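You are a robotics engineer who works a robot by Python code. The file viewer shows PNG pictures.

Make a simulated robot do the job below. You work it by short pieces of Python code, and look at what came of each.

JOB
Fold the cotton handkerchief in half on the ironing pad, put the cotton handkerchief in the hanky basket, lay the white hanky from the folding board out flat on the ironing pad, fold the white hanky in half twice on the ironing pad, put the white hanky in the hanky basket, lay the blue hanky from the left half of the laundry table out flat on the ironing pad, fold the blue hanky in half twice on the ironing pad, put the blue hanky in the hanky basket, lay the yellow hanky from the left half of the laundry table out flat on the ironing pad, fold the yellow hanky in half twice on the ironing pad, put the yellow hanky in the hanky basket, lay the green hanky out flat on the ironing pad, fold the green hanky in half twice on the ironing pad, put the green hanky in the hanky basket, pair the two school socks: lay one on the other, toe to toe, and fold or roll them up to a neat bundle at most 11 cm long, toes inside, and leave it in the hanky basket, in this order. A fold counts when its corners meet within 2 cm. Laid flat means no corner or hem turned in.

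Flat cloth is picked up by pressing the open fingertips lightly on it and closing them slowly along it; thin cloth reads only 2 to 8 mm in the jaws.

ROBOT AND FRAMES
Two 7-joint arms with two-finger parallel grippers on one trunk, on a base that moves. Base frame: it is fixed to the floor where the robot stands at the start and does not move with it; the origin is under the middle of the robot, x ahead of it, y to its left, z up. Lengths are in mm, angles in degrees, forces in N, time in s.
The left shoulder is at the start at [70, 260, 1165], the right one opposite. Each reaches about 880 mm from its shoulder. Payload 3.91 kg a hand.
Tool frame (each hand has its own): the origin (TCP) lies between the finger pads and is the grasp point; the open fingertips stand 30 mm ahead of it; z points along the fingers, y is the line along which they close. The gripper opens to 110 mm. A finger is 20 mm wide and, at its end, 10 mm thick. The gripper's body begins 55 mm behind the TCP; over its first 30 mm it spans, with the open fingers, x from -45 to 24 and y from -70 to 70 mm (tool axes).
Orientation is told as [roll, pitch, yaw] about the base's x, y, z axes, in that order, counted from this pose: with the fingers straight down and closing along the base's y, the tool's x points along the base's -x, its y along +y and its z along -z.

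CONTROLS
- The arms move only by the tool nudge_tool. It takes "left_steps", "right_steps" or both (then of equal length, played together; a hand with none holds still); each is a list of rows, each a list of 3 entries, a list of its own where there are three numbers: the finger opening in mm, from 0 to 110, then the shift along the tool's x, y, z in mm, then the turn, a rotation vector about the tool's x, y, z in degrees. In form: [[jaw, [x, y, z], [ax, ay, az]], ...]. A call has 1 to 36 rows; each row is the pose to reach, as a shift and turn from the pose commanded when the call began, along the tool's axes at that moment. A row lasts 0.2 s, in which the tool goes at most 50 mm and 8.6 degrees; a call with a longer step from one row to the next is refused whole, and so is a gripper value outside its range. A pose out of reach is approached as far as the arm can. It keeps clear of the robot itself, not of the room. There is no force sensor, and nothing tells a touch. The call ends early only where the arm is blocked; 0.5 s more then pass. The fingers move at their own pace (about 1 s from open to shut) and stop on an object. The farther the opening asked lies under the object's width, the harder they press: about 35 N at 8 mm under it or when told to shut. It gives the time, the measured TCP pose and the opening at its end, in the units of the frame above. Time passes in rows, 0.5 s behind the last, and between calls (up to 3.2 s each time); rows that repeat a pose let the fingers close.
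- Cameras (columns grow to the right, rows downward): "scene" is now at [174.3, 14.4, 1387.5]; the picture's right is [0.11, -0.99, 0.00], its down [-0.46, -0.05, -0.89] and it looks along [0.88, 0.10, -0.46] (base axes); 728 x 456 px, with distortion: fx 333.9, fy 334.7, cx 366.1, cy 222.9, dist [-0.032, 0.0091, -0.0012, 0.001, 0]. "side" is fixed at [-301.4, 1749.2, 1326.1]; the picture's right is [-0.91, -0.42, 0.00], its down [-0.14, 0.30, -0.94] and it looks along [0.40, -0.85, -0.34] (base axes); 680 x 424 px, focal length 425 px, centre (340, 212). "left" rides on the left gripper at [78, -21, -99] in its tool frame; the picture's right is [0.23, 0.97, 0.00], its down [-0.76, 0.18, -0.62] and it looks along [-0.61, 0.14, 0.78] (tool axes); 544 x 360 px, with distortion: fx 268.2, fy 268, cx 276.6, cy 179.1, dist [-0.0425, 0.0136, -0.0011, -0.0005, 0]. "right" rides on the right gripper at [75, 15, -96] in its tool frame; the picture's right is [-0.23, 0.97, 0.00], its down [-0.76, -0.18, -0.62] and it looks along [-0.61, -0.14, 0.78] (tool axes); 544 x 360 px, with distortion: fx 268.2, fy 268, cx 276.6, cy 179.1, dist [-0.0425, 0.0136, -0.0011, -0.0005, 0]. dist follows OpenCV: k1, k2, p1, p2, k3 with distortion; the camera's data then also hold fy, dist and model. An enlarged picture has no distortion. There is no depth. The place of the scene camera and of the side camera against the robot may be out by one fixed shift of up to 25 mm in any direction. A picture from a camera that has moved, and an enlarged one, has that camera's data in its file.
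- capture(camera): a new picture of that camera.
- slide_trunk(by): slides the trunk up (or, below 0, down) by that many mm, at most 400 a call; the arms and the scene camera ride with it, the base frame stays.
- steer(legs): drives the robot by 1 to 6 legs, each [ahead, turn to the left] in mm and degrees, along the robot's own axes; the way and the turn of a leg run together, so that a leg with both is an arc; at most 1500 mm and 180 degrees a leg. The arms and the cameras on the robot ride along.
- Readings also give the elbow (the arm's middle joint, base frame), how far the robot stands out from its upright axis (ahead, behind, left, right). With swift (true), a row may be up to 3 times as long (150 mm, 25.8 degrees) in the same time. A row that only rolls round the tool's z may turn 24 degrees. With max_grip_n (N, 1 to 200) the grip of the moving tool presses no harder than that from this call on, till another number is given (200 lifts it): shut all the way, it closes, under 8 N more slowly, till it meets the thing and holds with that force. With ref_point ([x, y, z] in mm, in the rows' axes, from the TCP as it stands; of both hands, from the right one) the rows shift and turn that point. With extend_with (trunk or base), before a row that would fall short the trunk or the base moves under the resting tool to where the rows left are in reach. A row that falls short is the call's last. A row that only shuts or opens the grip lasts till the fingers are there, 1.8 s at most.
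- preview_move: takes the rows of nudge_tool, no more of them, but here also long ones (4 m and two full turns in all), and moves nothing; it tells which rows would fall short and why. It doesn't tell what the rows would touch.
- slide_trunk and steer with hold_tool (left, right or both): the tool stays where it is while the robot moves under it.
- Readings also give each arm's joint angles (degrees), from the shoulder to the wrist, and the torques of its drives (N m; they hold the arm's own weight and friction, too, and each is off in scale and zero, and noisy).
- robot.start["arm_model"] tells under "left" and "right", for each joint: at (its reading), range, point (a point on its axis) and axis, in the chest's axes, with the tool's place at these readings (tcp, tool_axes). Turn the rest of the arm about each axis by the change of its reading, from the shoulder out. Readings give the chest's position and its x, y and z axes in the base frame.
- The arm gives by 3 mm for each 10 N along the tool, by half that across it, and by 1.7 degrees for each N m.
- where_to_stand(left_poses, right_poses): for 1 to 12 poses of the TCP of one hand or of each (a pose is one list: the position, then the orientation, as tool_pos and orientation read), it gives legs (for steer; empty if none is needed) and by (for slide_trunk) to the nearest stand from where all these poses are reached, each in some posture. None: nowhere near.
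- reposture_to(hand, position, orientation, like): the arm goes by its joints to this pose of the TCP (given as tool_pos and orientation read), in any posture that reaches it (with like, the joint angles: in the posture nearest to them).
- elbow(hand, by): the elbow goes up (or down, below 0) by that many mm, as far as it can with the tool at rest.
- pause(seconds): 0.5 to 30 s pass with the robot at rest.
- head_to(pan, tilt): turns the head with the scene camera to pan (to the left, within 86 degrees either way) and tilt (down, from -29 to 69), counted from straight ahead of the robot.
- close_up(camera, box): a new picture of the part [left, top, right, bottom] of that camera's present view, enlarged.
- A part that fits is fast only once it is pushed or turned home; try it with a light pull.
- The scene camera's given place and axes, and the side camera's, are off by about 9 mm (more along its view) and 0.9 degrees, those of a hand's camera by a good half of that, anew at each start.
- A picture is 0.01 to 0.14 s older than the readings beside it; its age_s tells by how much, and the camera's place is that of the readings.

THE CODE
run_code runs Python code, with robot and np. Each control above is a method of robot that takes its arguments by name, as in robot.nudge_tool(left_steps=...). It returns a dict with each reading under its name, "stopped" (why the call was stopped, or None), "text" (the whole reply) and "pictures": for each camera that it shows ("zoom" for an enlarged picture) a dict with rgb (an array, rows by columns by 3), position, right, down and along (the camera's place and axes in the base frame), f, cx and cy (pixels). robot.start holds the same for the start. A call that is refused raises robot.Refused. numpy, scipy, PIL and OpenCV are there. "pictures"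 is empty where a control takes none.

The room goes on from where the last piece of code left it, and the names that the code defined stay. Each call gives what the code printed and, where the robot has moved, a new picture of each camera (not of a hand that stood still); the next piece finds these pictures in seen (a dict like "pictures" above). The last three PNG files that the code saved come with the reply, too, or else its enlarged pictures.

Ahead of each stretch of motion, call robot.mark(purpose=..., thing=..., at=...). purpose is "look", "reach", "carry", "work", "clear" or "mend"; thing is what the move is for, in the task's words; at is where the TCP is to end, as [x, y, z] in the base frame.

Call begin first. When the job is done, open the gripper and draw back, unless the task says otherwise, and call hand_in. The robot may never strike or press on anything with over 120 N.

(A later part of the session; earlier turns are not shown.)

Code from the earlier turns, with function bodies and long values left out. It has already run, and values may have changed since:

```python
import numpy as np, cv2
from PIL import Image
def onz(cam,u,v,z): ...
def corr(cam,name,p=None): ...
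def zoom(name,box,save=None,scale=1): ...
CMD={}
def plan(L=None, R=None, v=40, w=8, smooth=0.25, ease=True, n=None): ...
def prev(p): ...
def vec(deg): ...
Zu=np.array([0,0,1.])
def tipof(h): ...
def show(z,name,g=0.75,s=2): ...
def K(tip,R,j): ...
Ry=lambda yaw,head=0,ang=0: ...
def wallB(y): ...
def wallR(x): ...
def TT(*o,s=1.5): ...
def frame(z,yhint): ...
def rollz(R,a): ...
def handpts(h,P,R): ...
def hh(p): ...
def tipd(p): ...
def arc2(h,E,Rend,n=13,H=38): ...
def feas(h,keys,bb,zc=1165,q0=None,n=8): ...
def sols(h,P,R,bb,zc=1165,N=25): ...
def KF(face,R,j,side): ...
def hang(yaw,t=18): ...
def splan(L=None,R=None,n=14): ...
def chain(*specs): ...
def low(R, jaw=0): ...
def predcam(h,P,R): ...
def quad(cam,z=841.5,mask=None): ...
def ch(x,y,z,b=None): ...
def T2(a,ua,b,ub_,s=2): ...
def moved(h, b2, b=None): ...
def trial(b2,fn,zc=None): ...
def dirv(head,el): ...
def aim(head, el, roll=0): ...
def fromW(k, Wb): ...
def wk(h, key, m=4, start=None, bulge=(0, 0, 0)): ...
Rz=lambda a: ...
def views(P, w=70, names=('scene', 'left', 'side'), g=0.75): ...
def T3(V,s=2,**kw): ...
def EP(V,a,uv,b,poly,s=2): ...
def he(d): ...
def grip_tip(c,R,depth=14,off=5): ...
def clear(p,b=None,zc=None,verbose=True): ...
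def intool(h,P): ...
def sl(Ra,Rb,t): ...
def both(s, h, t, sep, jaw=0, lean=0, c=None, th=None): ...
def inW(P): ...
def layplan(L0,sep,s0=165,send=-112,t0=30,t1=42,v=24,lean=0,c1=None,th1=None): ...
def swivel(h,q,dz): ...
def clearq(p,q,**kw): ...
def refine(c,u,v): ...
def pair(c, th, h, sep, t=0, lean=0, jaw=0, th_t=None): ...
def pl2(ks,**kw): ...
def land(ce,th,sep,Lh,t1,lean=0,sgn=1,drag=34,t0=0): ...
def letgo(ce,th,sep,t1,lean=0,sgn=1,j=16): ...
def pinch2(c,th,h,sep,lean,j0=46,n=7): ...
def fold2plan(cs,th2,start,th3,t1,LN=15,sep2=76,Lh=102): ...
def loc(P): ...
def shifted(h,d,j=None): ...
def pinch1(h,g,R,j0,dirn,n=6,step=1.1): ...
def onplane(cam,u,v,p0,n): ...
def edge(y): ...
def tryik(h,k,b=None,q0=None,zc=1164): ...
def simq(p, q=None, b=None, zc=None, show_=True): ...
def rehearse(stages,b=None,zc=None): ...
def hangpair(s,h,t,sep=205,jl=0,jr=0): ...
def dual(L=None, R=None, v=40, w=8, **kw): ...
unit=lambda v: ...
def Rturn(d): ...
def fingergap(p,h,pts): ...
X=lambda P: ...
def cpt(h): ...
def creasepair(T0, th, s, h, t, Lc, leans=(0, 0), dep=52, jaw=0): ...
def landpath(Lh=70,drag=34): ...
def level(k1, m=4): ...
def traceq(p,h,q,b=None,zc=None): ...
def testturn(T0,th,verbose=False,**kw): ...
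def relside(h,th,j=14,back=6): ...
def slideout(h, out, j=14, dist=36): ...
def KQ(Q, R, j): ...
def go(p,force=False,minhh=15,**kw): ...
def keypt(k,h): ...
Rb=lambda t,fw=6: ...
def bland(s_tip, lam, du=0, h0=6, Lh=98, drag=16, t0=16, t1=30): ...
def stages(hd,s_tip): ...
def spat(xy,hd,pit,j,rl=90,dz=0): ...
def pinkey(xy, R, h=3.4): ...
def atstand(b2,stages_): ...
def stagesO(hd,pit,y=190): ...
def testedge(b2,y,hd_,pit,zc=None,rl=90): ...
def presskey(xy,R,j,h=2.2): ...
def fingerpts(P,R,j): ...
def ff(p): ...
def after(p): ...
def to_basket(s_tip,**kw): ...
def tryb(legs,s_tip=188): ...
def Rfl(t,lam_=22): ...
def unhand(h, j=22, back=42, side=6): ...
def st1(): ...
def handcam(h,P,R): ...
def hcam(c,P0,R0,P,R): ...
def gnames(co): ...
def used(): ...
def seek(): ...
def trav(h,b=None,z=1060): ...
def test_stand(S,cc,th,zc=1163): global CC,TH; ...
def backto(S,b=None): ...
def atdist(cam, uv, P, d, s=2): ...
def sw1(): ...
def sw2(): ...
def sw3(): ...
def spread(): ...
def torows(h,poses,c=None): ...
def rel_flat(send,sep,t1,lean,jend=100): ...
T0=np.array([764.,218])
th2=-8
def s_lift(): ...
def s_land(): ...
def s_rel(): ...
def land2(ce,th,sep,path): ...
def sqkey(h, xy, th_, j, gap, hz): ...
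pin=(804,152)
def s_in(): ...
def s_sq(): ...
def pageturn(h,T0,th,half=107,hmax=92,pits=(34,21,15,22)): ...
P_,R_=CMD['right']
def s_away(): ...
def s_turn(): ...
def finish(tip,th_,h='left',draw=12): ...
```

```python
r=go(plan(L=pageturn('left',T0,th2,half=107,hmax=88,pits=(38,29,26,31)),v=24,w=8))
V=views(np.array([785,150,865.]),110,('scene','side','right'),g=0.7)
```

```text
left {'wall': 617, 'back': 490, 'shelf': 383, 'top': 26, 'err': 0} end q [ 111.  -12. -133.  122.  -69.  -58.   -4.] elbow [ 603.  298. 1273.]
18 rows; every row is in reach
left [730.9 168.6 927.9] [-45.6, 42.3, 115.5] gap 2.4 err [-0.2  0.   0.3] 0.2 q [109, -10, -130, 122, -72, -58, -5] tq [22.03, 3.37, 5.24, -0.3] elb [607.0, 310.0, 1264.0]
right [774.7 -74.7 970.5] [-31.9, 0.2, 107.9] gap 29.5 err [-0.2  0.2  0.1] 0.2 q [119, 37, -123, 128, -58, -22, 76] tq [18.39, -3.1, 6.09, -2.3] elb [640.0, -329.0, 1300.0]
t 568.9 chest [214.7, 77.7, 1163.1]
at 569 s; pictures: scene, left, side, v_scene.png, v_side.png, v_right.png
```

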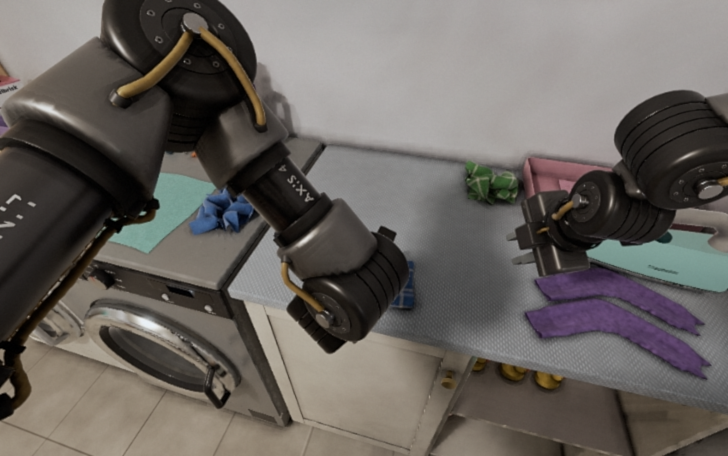

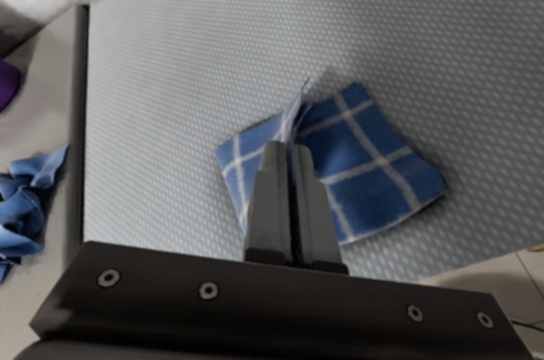

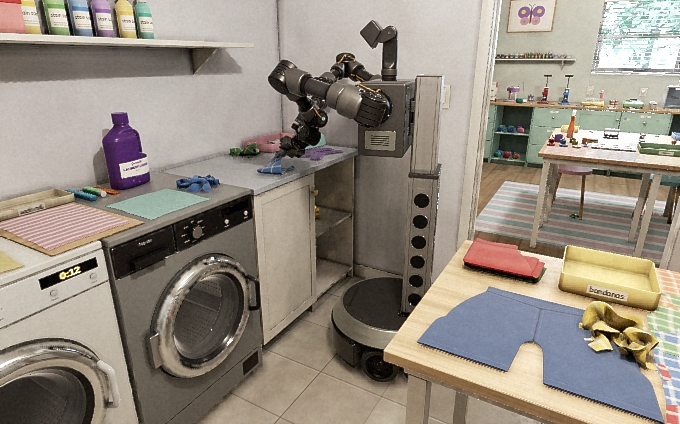

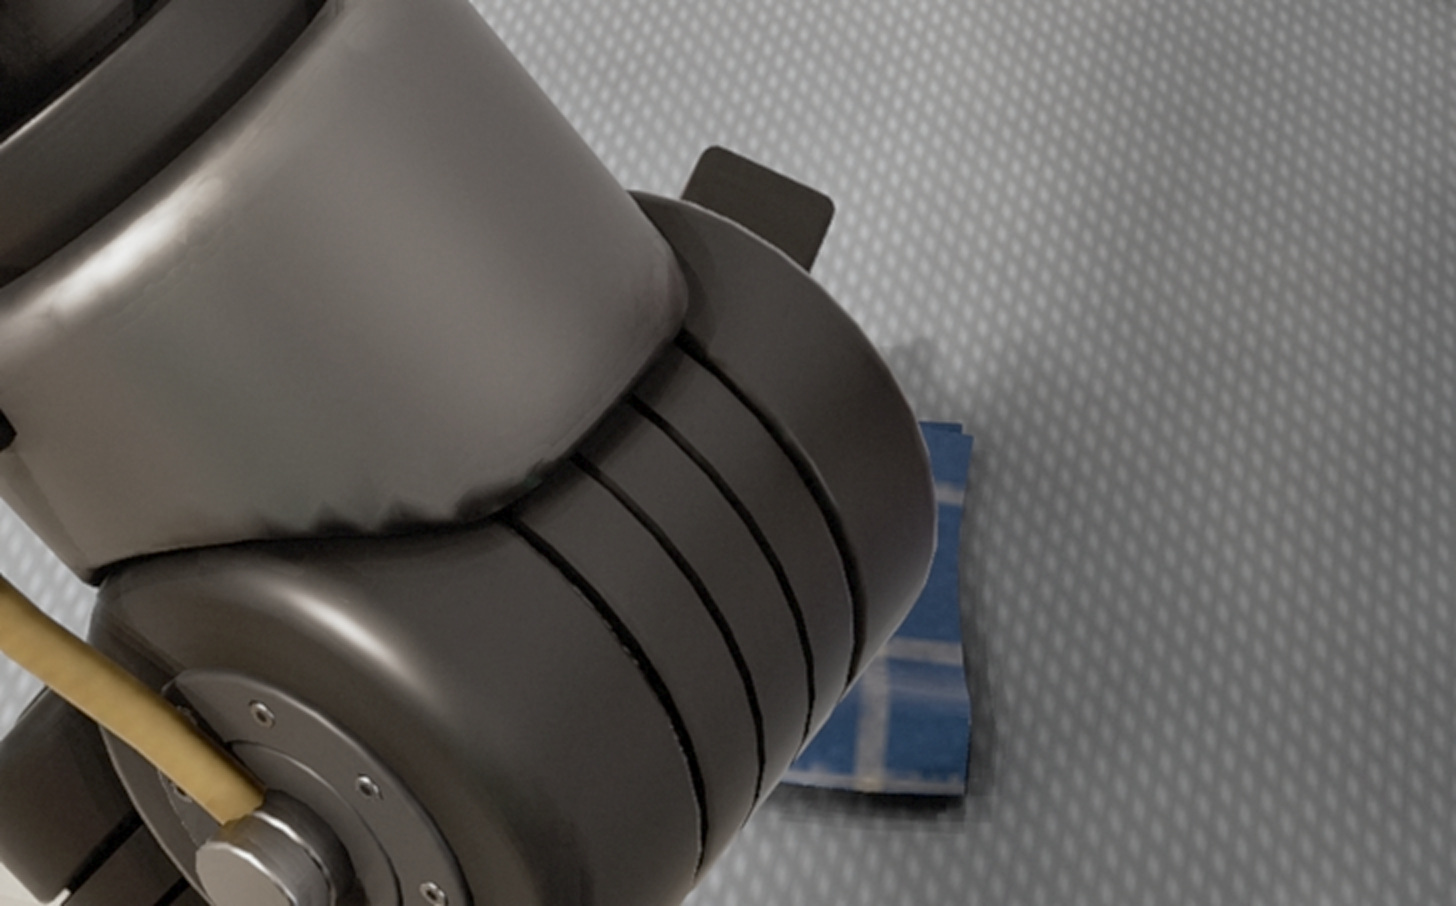

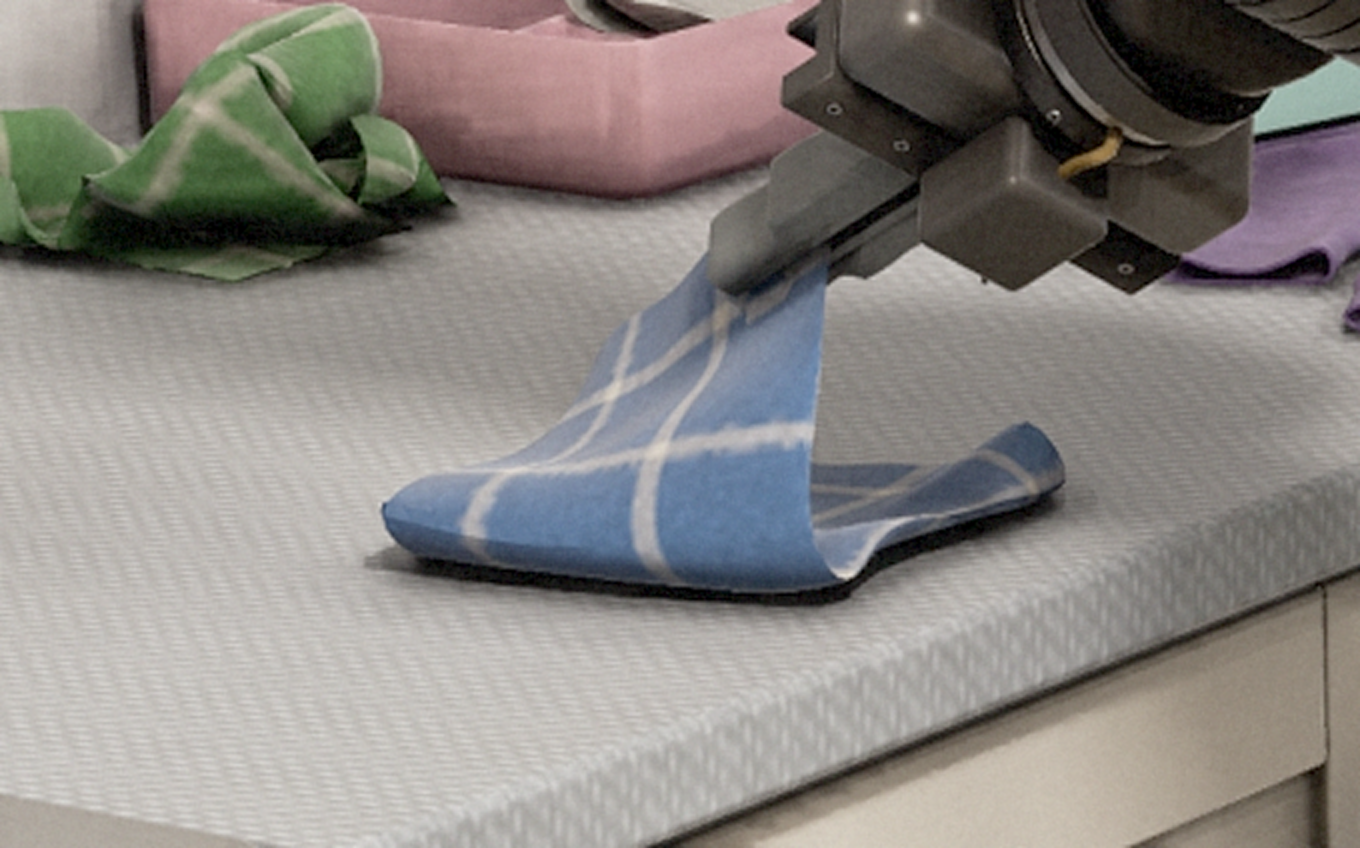

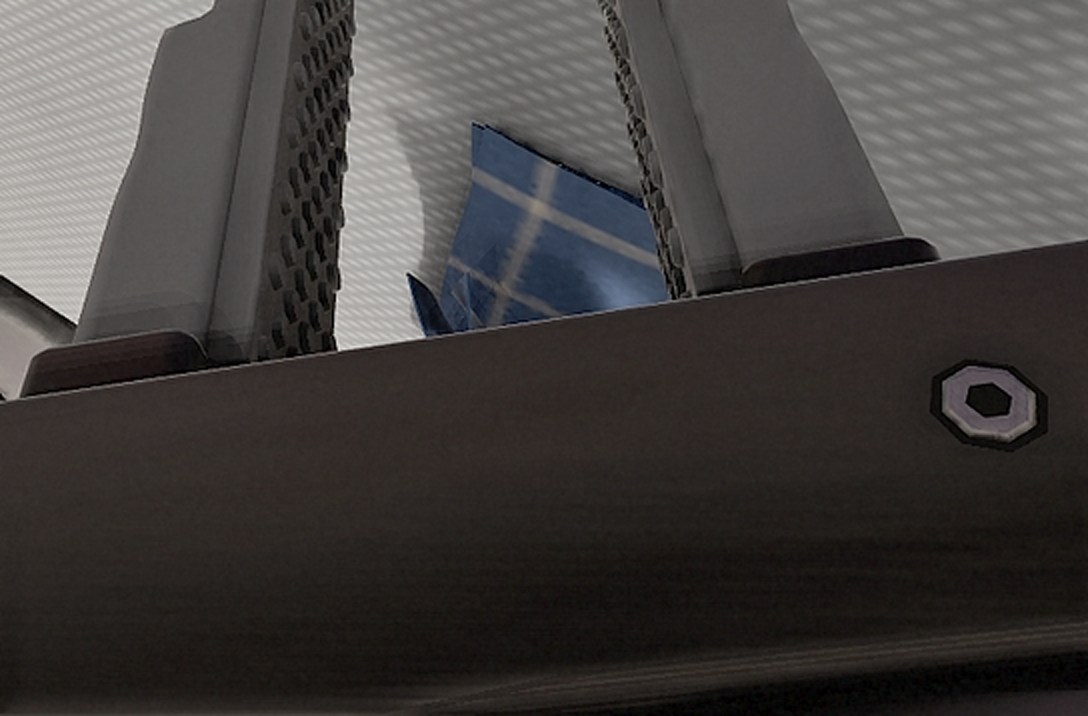

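```python
cl=corr(zoom('left',[200,55,460,227]),'left');show(cl,'l.png',0.6,2);V['left']=cl
for nm,uv,z_ in[('corner top',(972,436),843),('corner low',(962,424),841.5),('crease end',(966,794),846)]:
    print(nm,onz(V['scene'],uv[0]/2,uv[1]/2,z_).round(1))
```

```text
corner top [821.6  91.  843. ]
corner low [826.6  93.7 841.5]
crease end [711.6  85.8 846. ]
at 569 s; pictures: l.png
```

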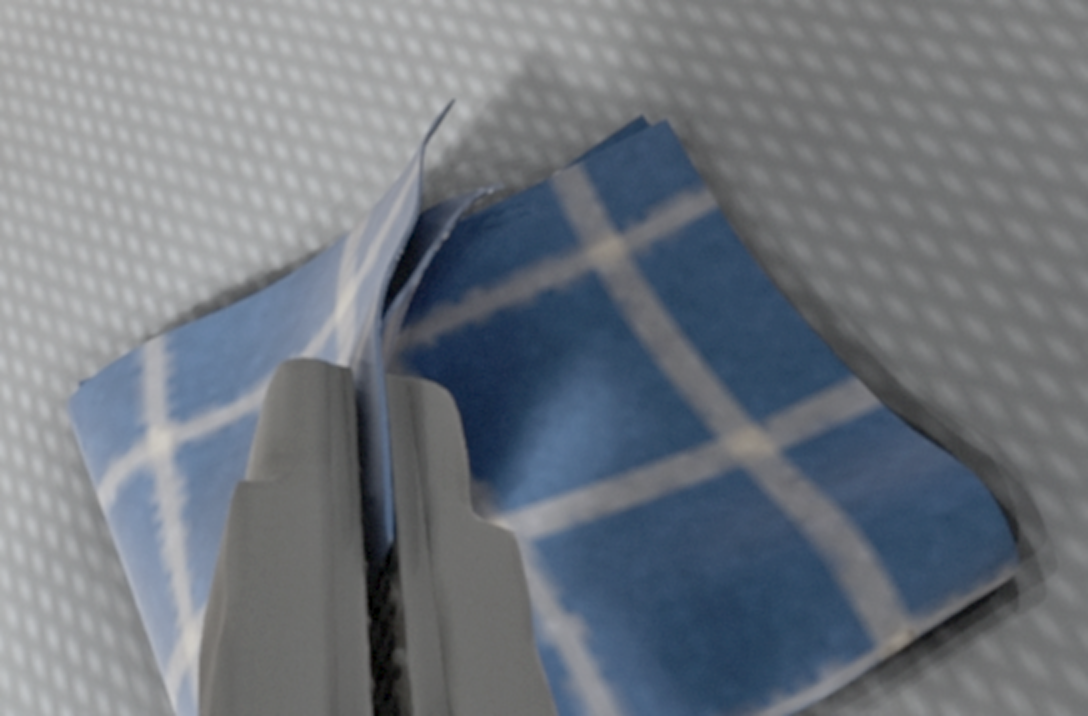

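```python
cr=corr(zoom('right',[268,180,332,236]),'right');show(cr,'r.png',0.5,2);V['right']=cr
for nm,uv,z_ in[('corner top',(666,121),843),('corner low',(641,116),841.5),('hem25',(568,172),843),('end s1',(712,198),843),('end s2',(870,390),845),('crease end',(1016,570),846)]:
    print(nm,onz(cl,uv[0]/2,uv[1]/2,z_).round(1))
```

```text
corner top [820.9  91.1 843. ]
corner low [826.   94.2 841.5]
hem25 [821.8 112.2 843. ]
end s1 [800.3  92.  843. ]
end s2 [750.8  88.5 845. ]
crease end [713.4  85.9 846. ]
at 569 s; pictures: r.png
```

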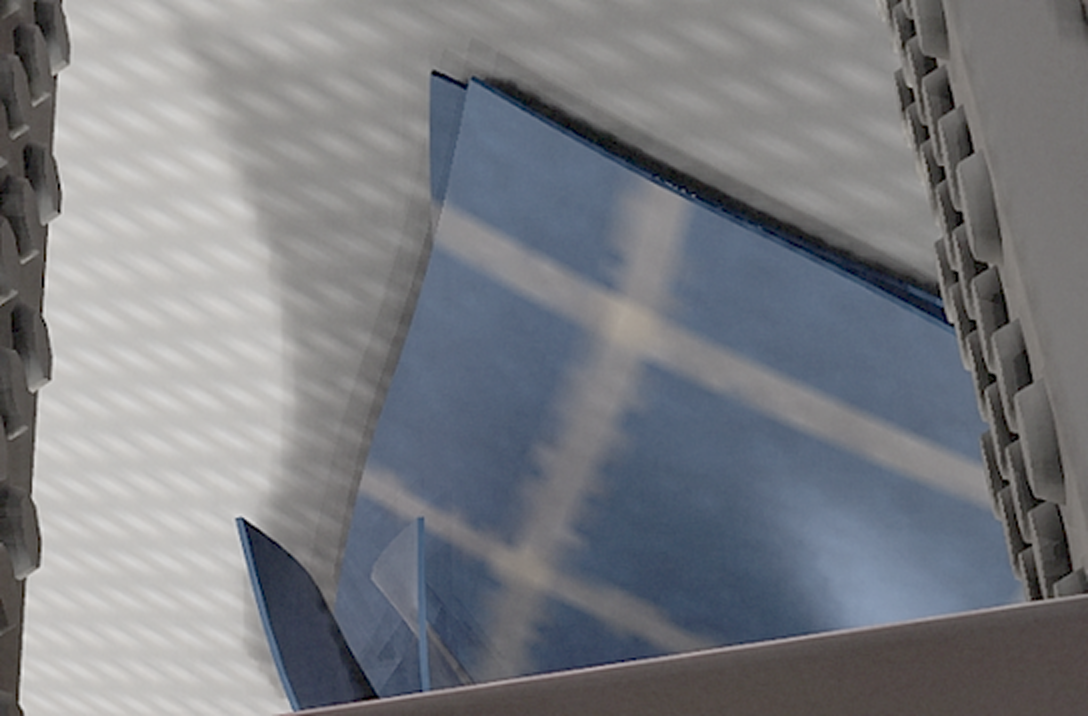

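```python
for nm,a_,b_ in[('outer',(454,100),(238,519)),('inner',(493,190),(421,517)),('low top',(666,121),(472,78))]:
    q_,e_=T3(V,left=a_,right=b_);print(nm,q_,e_,intool('left',q_))
print(tipof('left').round(1))
```

```text
outer [827.4 127.6 874.7] [0.8, 0.8] [ 22.3  17.3 114.1]
inner [812.6 128.6 864.4] [0.4, 0.4] [ 10.   28.3 106.8]
low top [823.   90.7 841.1] [0.7, 0.7] [ 22.9  64.  132.1]
[756.6 165.  912.2]
at 569 s; pictures: none, as the robot has not moved
```

```python
def finish(tip,th_,h='left'):
    sg=1 if h=='left' else -1;u=vec(th_);v=vec(th_+90)*sg;t=np.array([tip[0],tip[1],840.])
    return [K(t+u*17+v*14+Zu*62,aim(th_-2*sg,-29,sg*68),0),K(t+u*14+v*1+Zu*46,aim(th_,-31,sg*86),0),K(t+u*5+Zu*27,aim(th_,-36,sg*90),0),K(t+Zu*15,aim(th_,-41,sg*90),0)]
fk_=finish((748,106.5),0)
p=plan(L=fk_,v=17,w=7);simq(p)
r=go(p)
V=views(np.array([790,130,855.]),80,('left','side','right'),g=0.6)
```

```text
left margin [61, 0, 15, 24, 1, 57, 115] err 0.5
left {'wall': 523, 'back': 513, 'shelf': 383, 'top': 24, 'err': 0} end q [ 102.  -19. -125.  107.  -74.  -43.  -57.] elbow [ 607.  254. 1220.]
10 rows; every row is in reach
left [725.8 105.8 874.9] [-49.0, -0.1, 90.1] gap 2.4 err [ 0.4 -0.7  0.2] 0.1 q [103, -20, -126, 106, -72, -42, -57] tq [20.88, 3.22, 6.09, -0.38] elb [605.0, 248.0, 1225.0]
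right [774.8 -74.9 970.4] [-31.9, 0.2, 107.9] gap 29.5 err [-0.1  0.  -0. ] 0.2 q [119, 37, -123, 128, -58, -22, 76] tq [18.58, -3.59, 6.13, -2.17] elb [640.0, -329.0, 1300.0]
t 571.3 chest [214.8, 77.6, 1163.2]
at 571 s; pictures: scene, left, side, v_left.png, v_side.png, v_right.png
```

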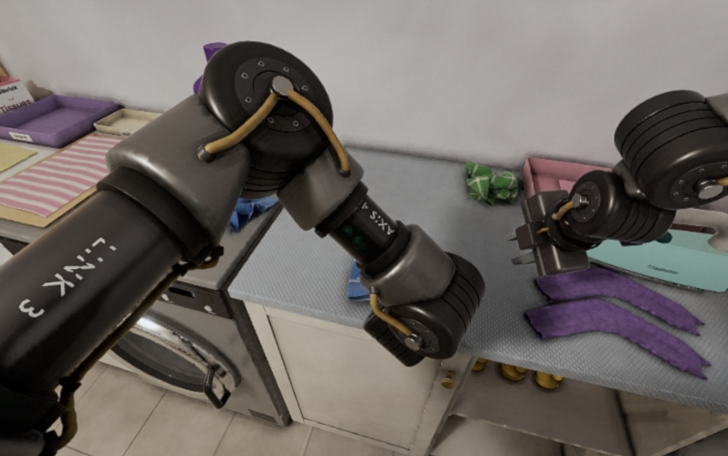

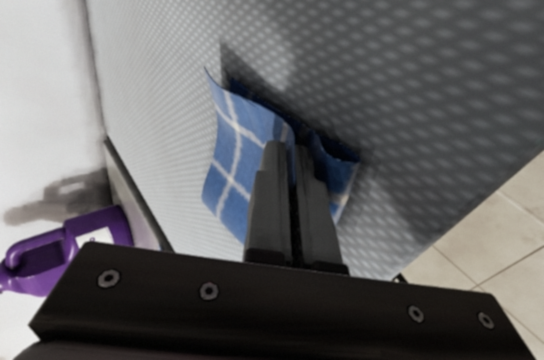

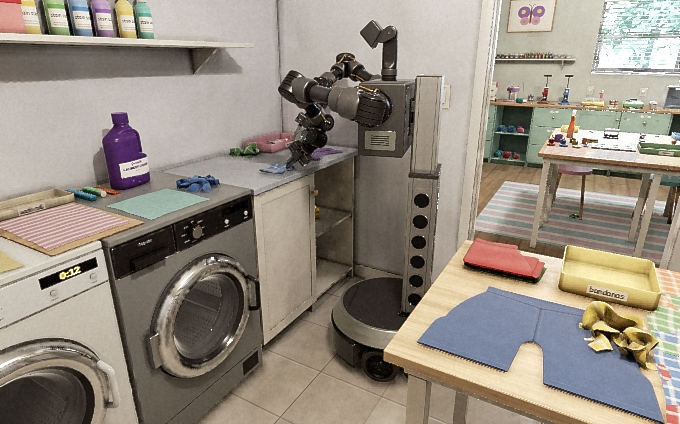

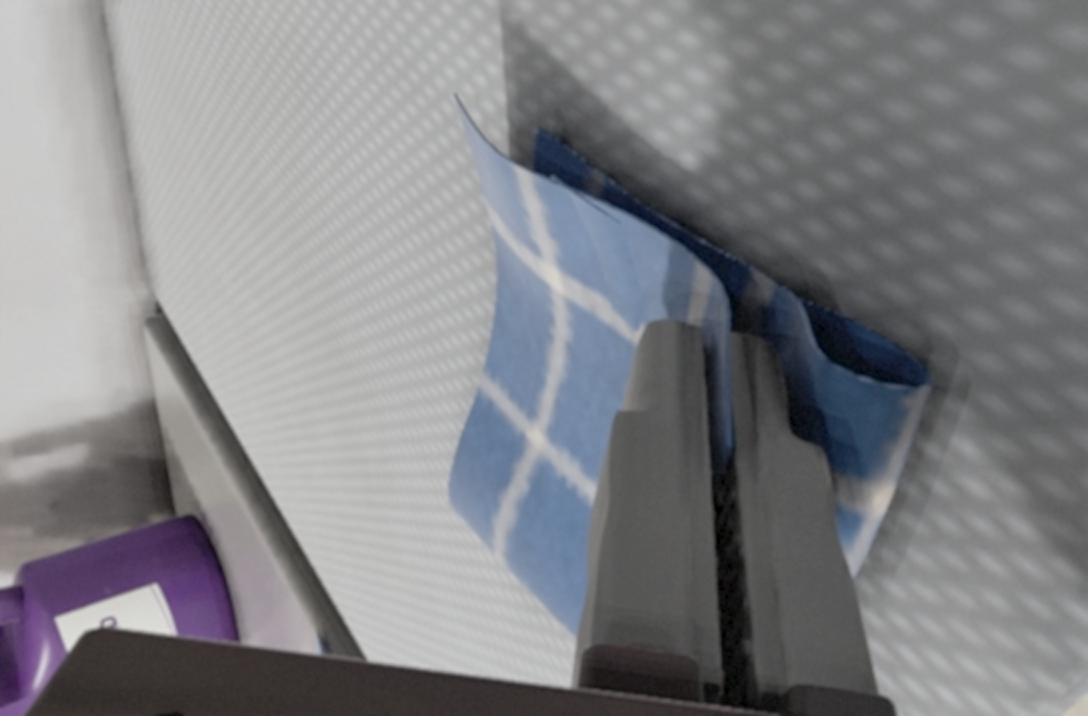

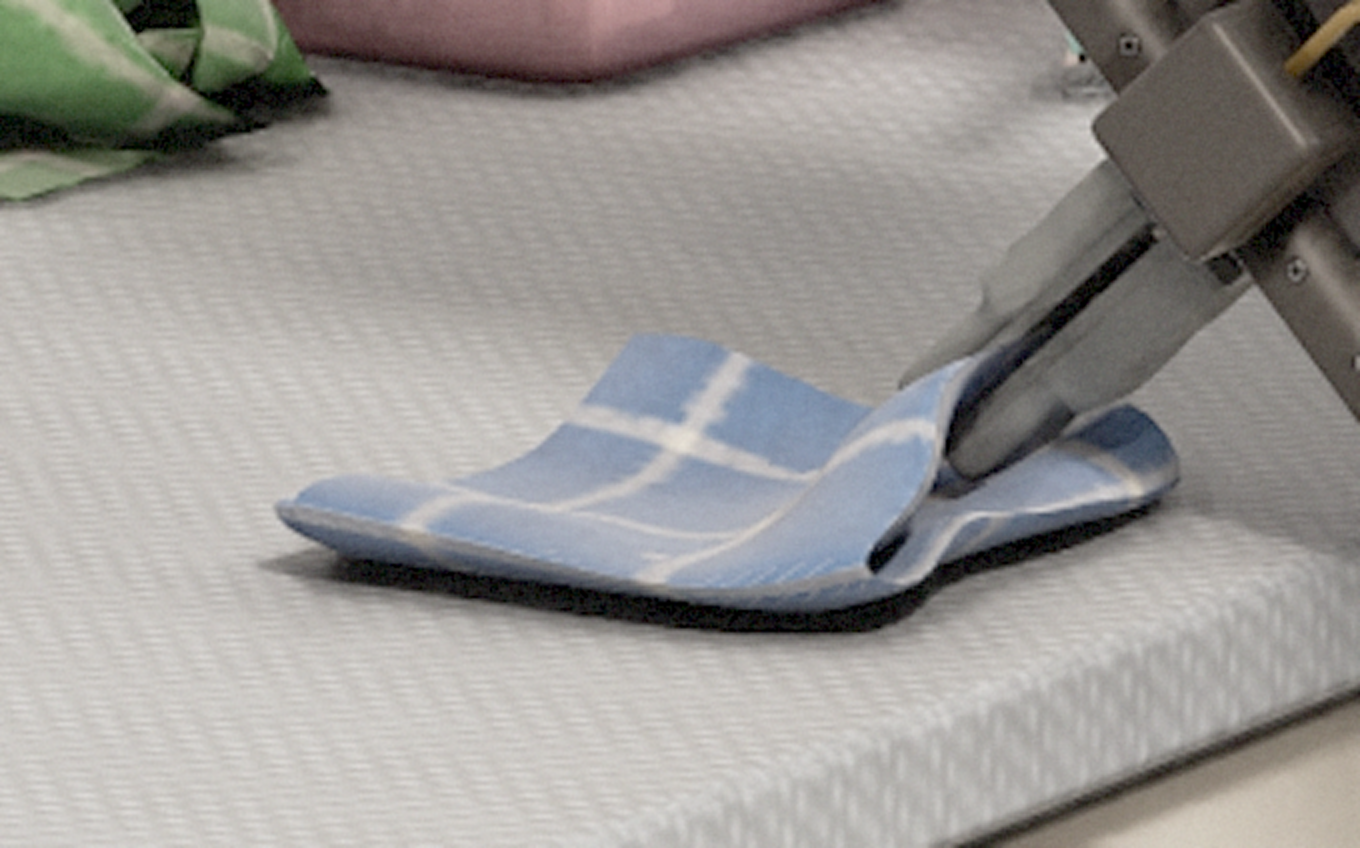

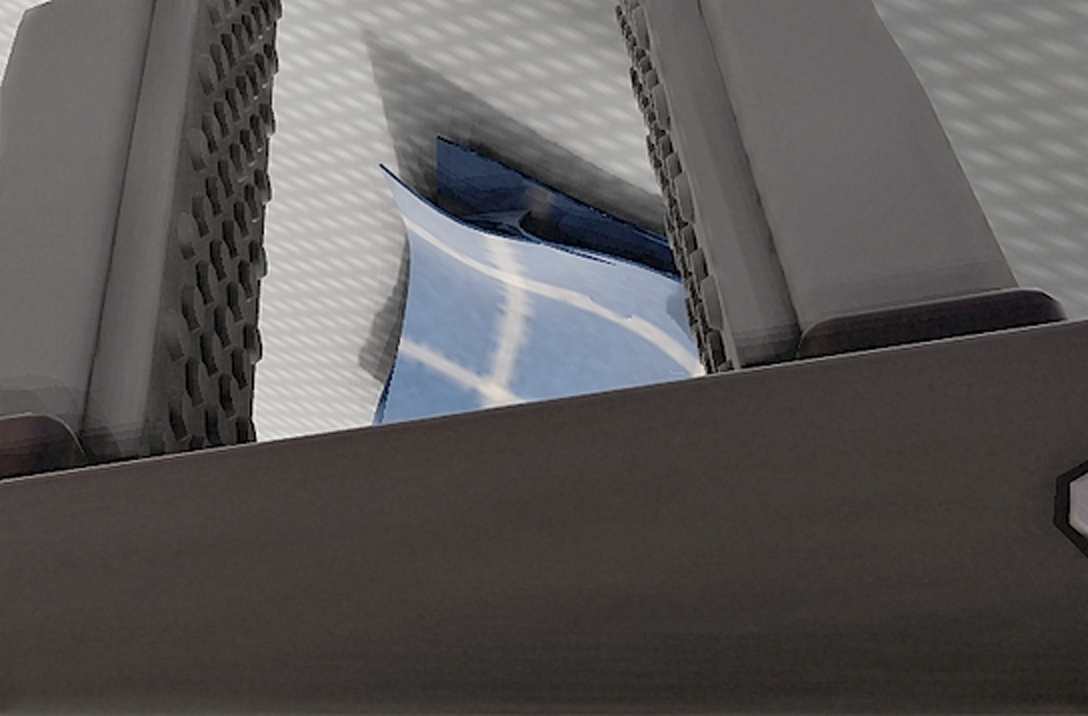

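```python
cr=corr(zoom('right',[272,180,336,222]),'right');show(cr,'r.png',0.42,2)
cl=corr(zoom('left',[195,58,300,128]),'left');show(cl,'l.png',0.45,2)
W_={'left':cl,'right':cr}
print(T3(V,left=(456,94),right=(380,164)),T3(V,left=(538,129),right=(438,138)))
```

```text
(array([832.7,  87.1, 858.3]), [0.6, 0.6]) (array([828.1,  93.8, 839.5]), [1.0, 1.0])
at 571 s; pictures: r.png, l.png
```

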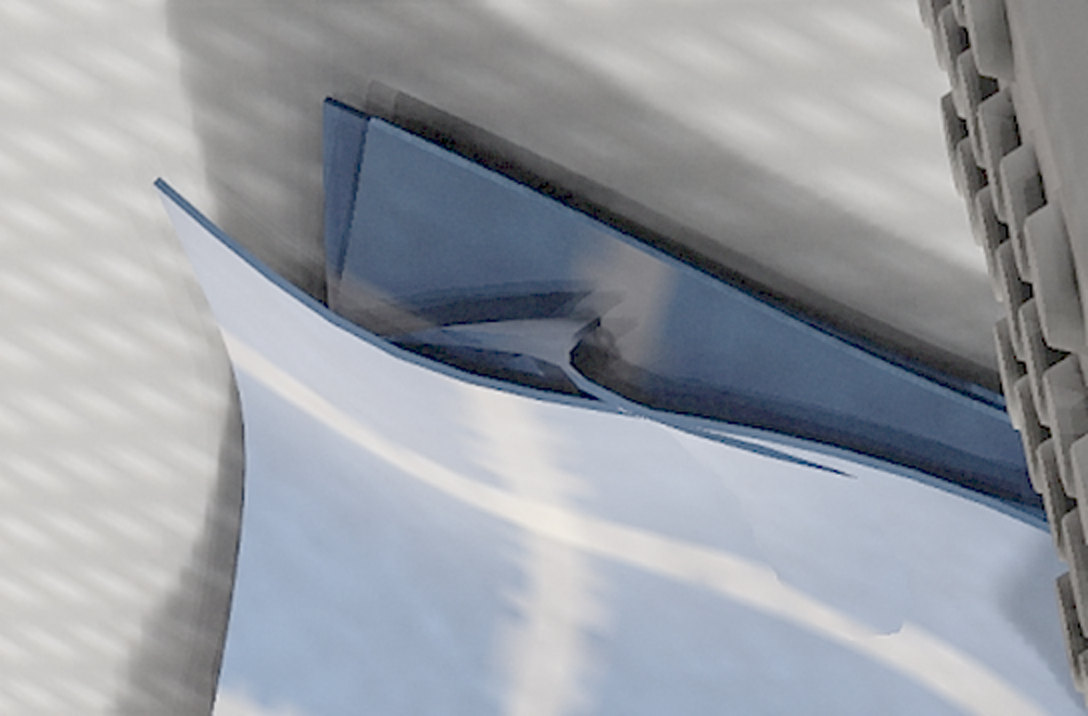

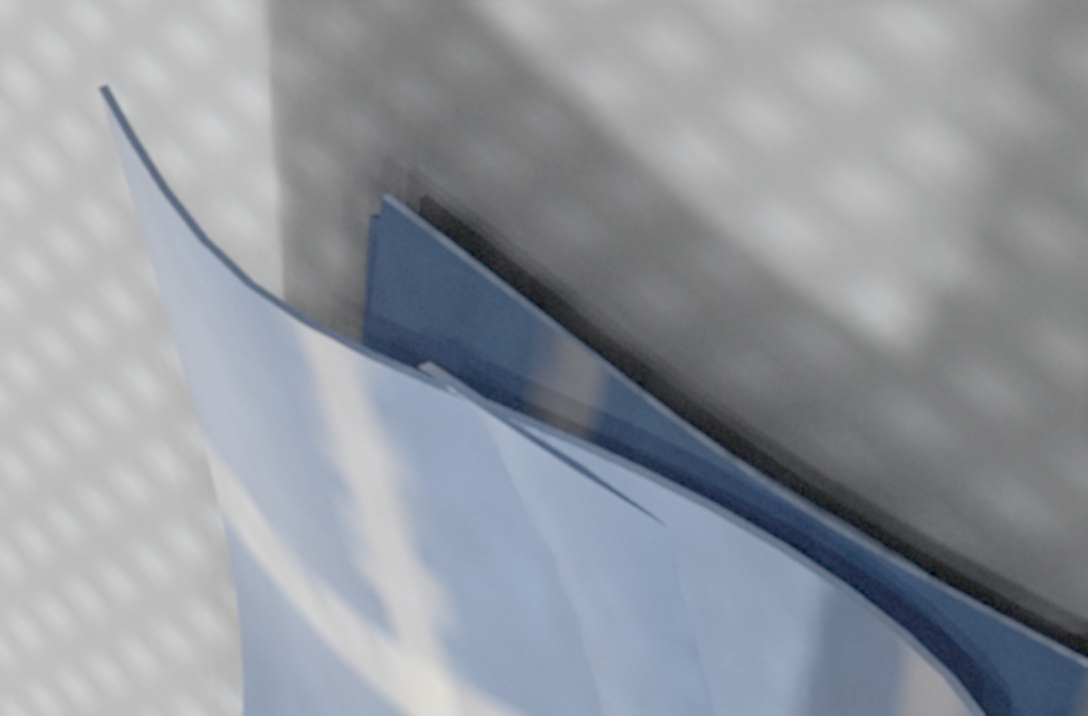

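```python
robot.mark(purpose='mend',thing='blue hanky',at=[717,110,869])
tt=np.array([743,109.5,840.]);ux=vec(-2);vx=vec(88)
def rk(s,h,pit,dv=0,rl=90): return K(tt+ux*s+vx*dv+Zu*h,aim(-2,-pit,rl),0)
def m1(): return plan(L=[rk(4,32,34,-2),rk(16,54,28),rk(38,58,26,2,86)],v=18,w=6)
def m2(): return plan(L=[rk(30,42,26,1),rk(14,25,27),rk(0,15,29)],v=14,w=6)
rehearse([('up',m1),('down',m2)]);prev(chain(m1,m2))
r=go(m1())
V=views(np.array([840,105,865.]),55,('left','side','right'),g=0.55)
```

```text
up 5 rows, hh 59
left {'wall': 525, 'back': 508, 'shelf': 392, 'top': 26, 'err': 4} end q [ 103.  -22. -129.  106.  -83.  -55.  -42.] elbow [ 602.  234. 1221.]
   left margin [66, 0, 18, 34, 0, 60, 119] err 3.7
down 6 rows, hh 62
left {'wall': 528, 'back': 511, 'shelf': 396, 'top': 6, 'err': 10} end q [  98.  -23. -131.  109.  -84.  -56.  -43.] elbow [ 605.  232. 1192.]
   left margin [68, 0, 16, 35, 0, 58, 127] err 10.2
11 rows; left hand would fall short: row 8, 9, 10, 11 (row 8: joint 2, 5 at its end (1 is at the shoulder); short by 13.0 mm and 0.0 degrees; another posture of the arm reaches the last pose; with extend_with the robot looks for a place from which the rows are in reach)
left {'wall': 525, 'back': 508, 'shelf': 392, 'top': 26, 'err': 4} end q [ 103.  -22. -129.  106.  -83.  -55.  -42.] elbow [ 602.  234. 1221.]
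5 rows; every row is in reach
left [754.2 111.6 911.6] [-63.9, 3.4, 89.9] gap 2.4 err [0.1 0.5 0.4] 0.2 q [104, -23, -130, 106, -82, -55, -42] tq [20.31, 3.65, 5.71, -0.3] elb [600.0, 232.0, 1224.0]
right [774.7 -74.7 970.5] [-31.9, 0.2, 107.9] gap 29.5 err [-0.2  0.2  0.1] 0.2 q [119, 37, -123, 128, -58, -22, 76] tq [18.23, -3.03, 6.03, -2.23] elb [640.0, -329.0, 1300.0]
t 572.9 chest [214.7, 77.7, 1162.9]
at 573 s; pictures: scene, left, side, v_left.png, v_side.png, v_right.png
```

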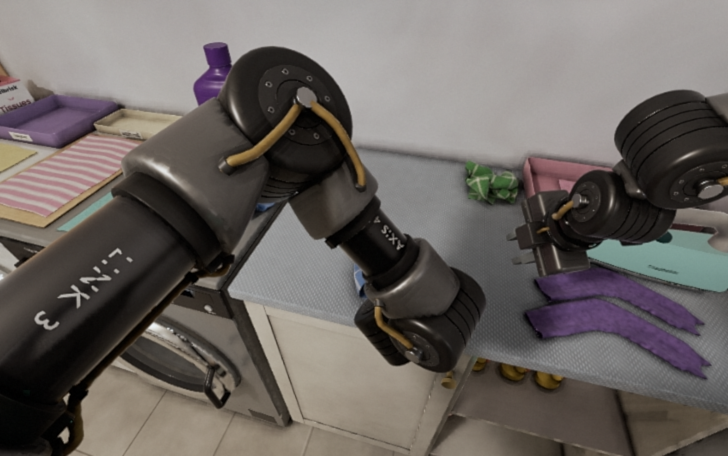

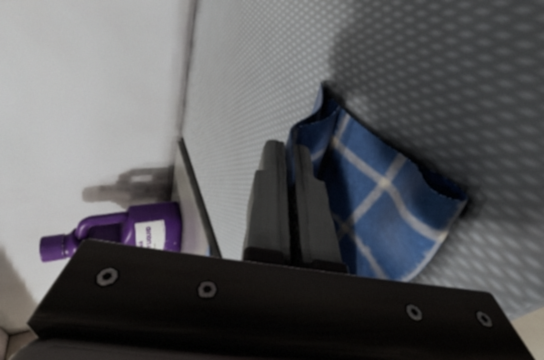

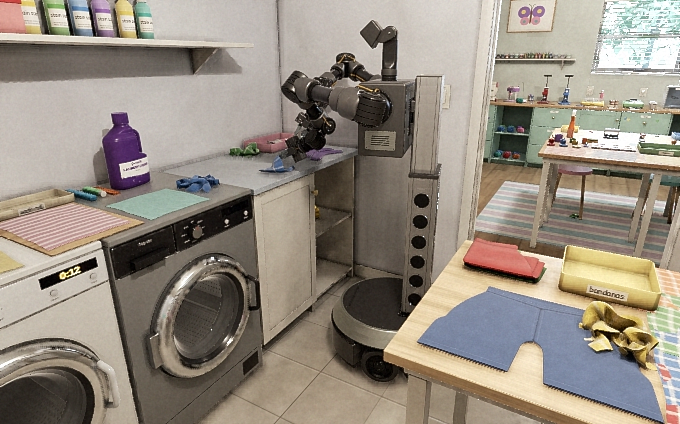

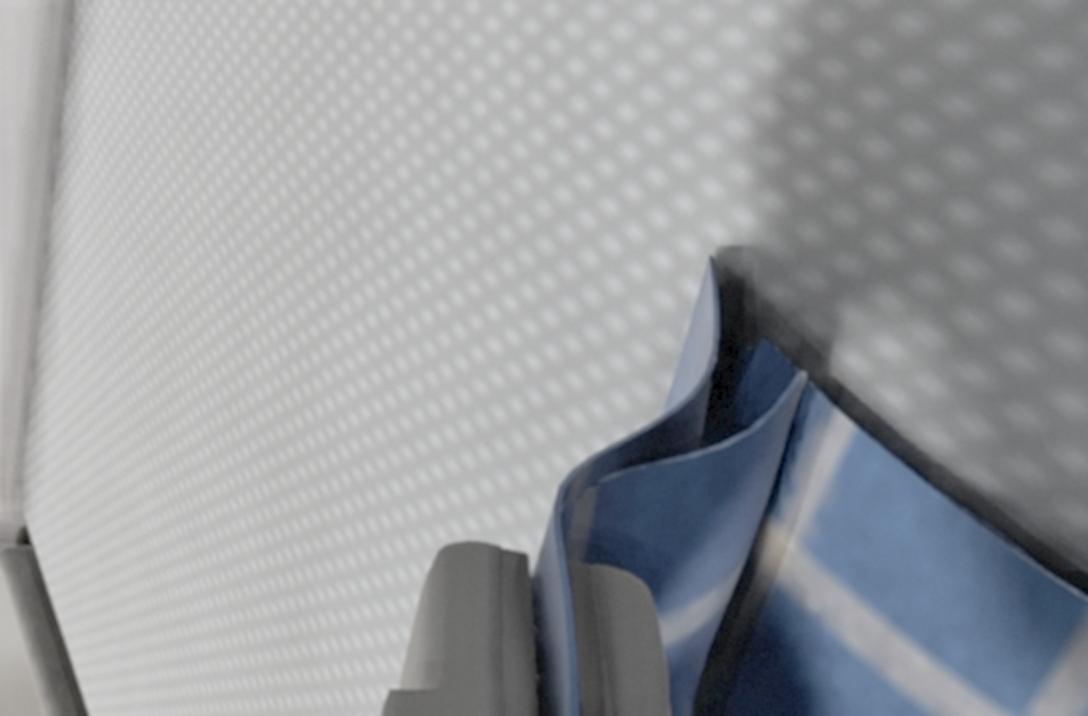

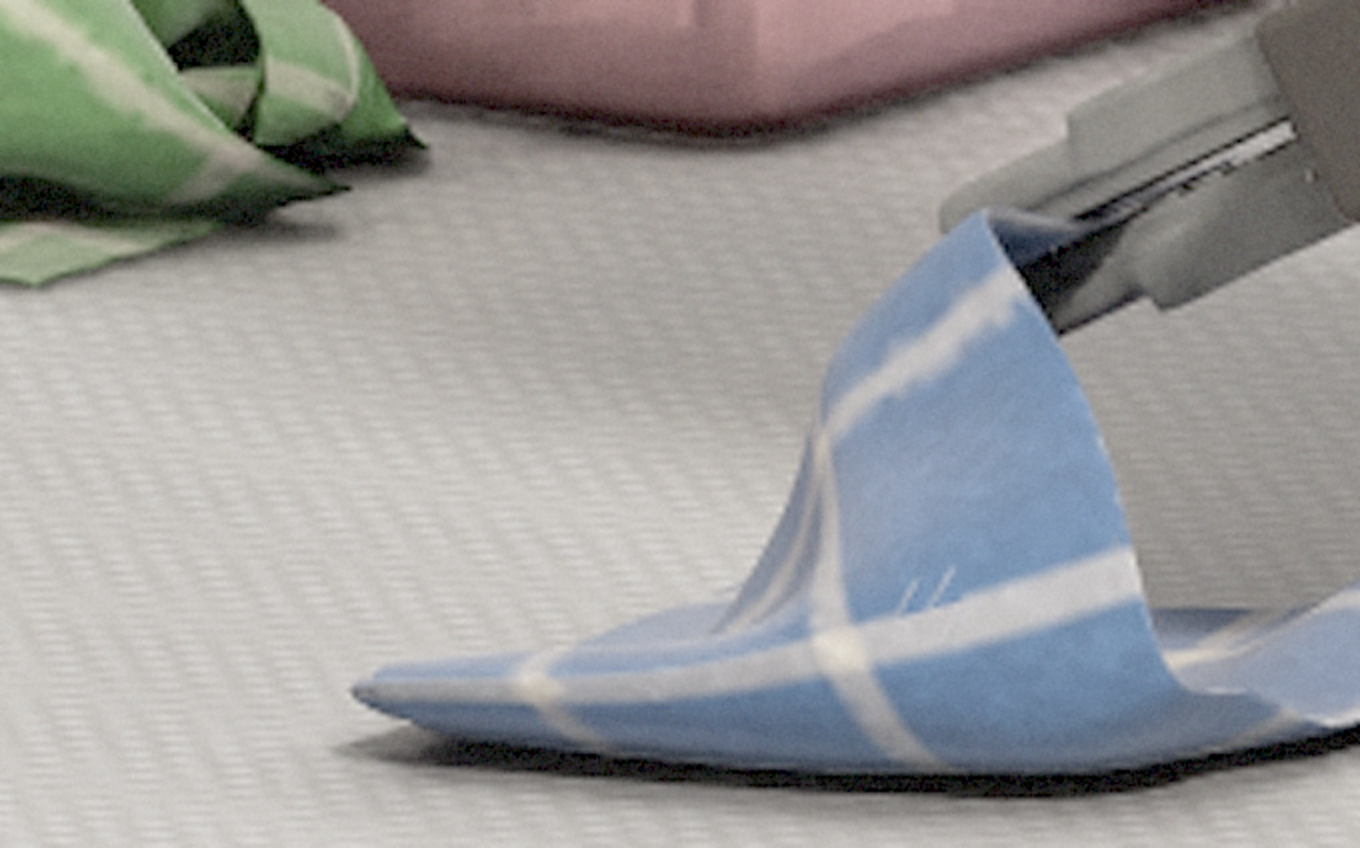

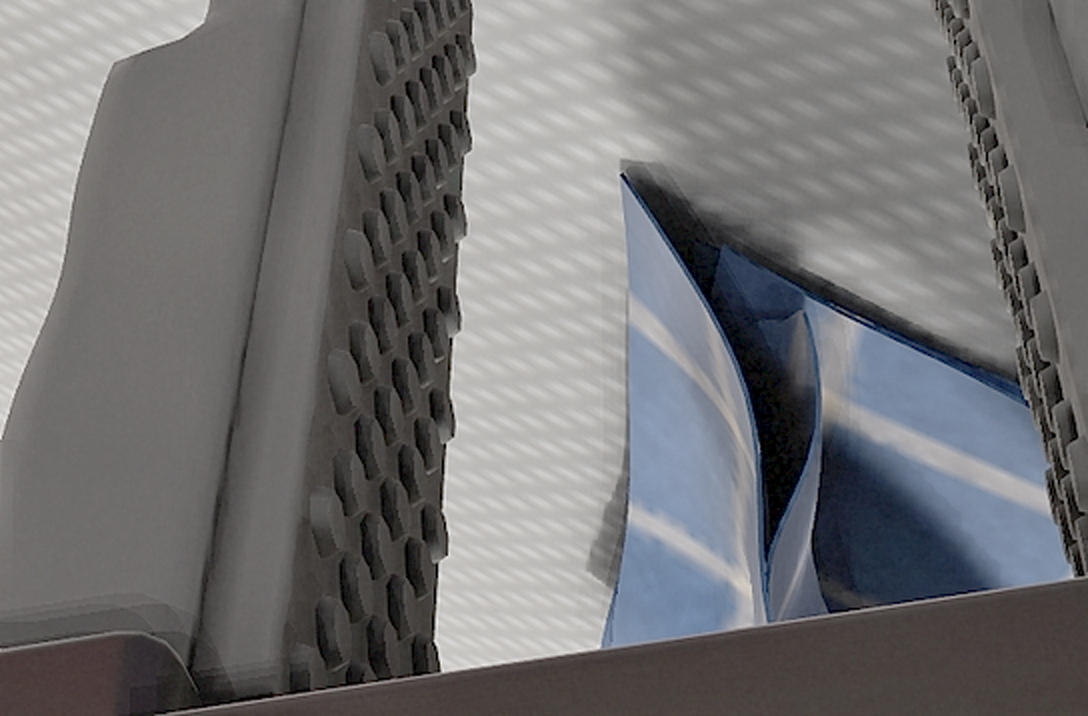

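```python
print('outer',T3(V,left=(711,257),right=(622,173)),'inner',T3(V,left=(806,372),right=(806,308)),'low',T3(V,left=(766,340),right=(722,243)),tipof('left').round(1))
def rk(s,h,pit,dv=0,rl=90,hd=-6): return K(tt+ux*s+vx*dv+Zu*h,aim(hd,-pit,rl),0)
def m2(): return plan(L=[rk(14,57,30,3,88,-4),rk(-4,45,34,3),rk(-9,28,38,2),rk(-3,15,41,0)],v=14,w=6)
rehearse([('down',m2)]);_=prev(m2())
```

```text
outer (array([841.9,  85.9, 840.9]), [0.1, 0.1]) inner (array([806.4,  87.7, 848.1]), [0.0, 0.0]) low (array([823.7,  90.7, 840.9]), [0.2, 0.2]) [781.  110.2 898. ]
down 7 rows, hh 62
left {'wall': 534, 'back': 514, 'shelf': 388, 'top': 28, 'err': 0} end q [ 102.  -15. -125.  111.  -69.  -48.  -64.] elbow [ 612.  276. 1222.]
   left margin [65, 1, 18, 29, 2, 61, 108] err 0.5
7 rows; every row is in reach
at 573 s; pictures: scene, side
```

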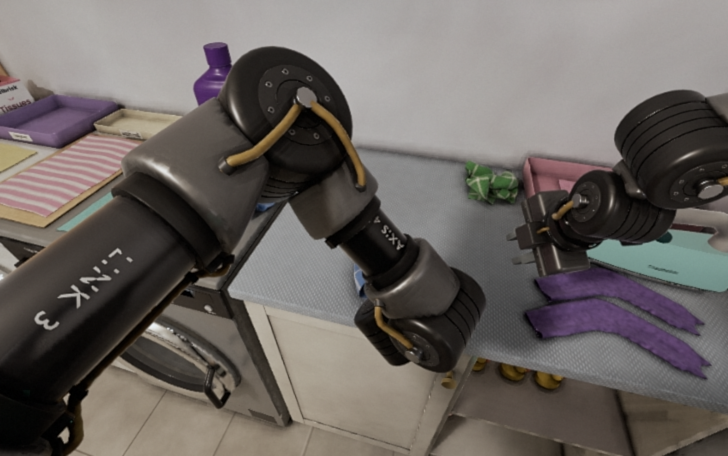

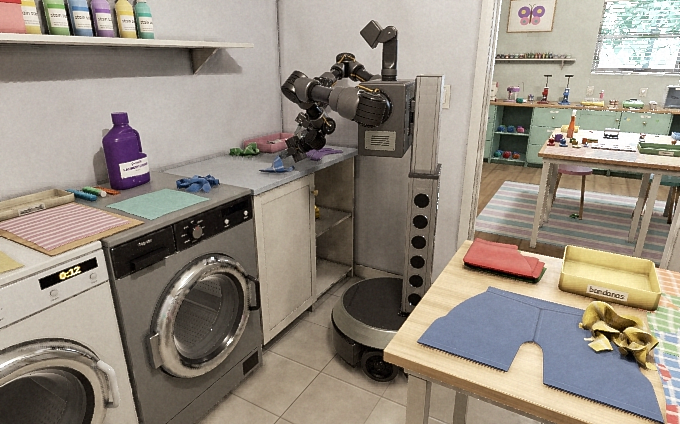

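```python
def m2(): return plan(L=[rk(41,49,26,2,88,-3),rk(22,45,28,3,90,-4),rk(2,36,33,3),rk(-5,24,38,2),rk(-2,15,41,0)],v=13,w=6)
r=go(m2())
V=views(np.array([810,105,850.]),50,('left','side','right'),g=0.5)
```

```text
left {'wall': 534, 'back': 507, 'shelf': 387, 'top': 19, 'err': 0} end q [ 103.  -16. -126.  111.  -68.  -47.  -64.] elbow [ 611.  275. 1225.]
7 rows; every row is in reach
left [718.4 112.  874.6] [-48.9, 0.0, 83.9] gap 2.4 err [-0.1  0.1 -0.1] 0.1 q [102, -15, -124, 111, -70, -48, -65] tq [21.44, 2.85, 6.48, 0.31] elb [613.0, 280.0, 1220.0]
right [774.7 -74.6 970.4] [-31.8, 0.2, 107.9] gap 29.5 err [-0.2  0.3 -0. ] 0.3 q [119, 37, -123, 128, -58, -22, 76] tq [19.03, -3.63, 6.21, -2.19] elb [639.0, -329.0, 1300.0]
t 574.9 chest [214.7, 77.9, 1162.4]
at 575 s; pictures: scene, left, side, v_left.png, v_side.png, v_right.png
```

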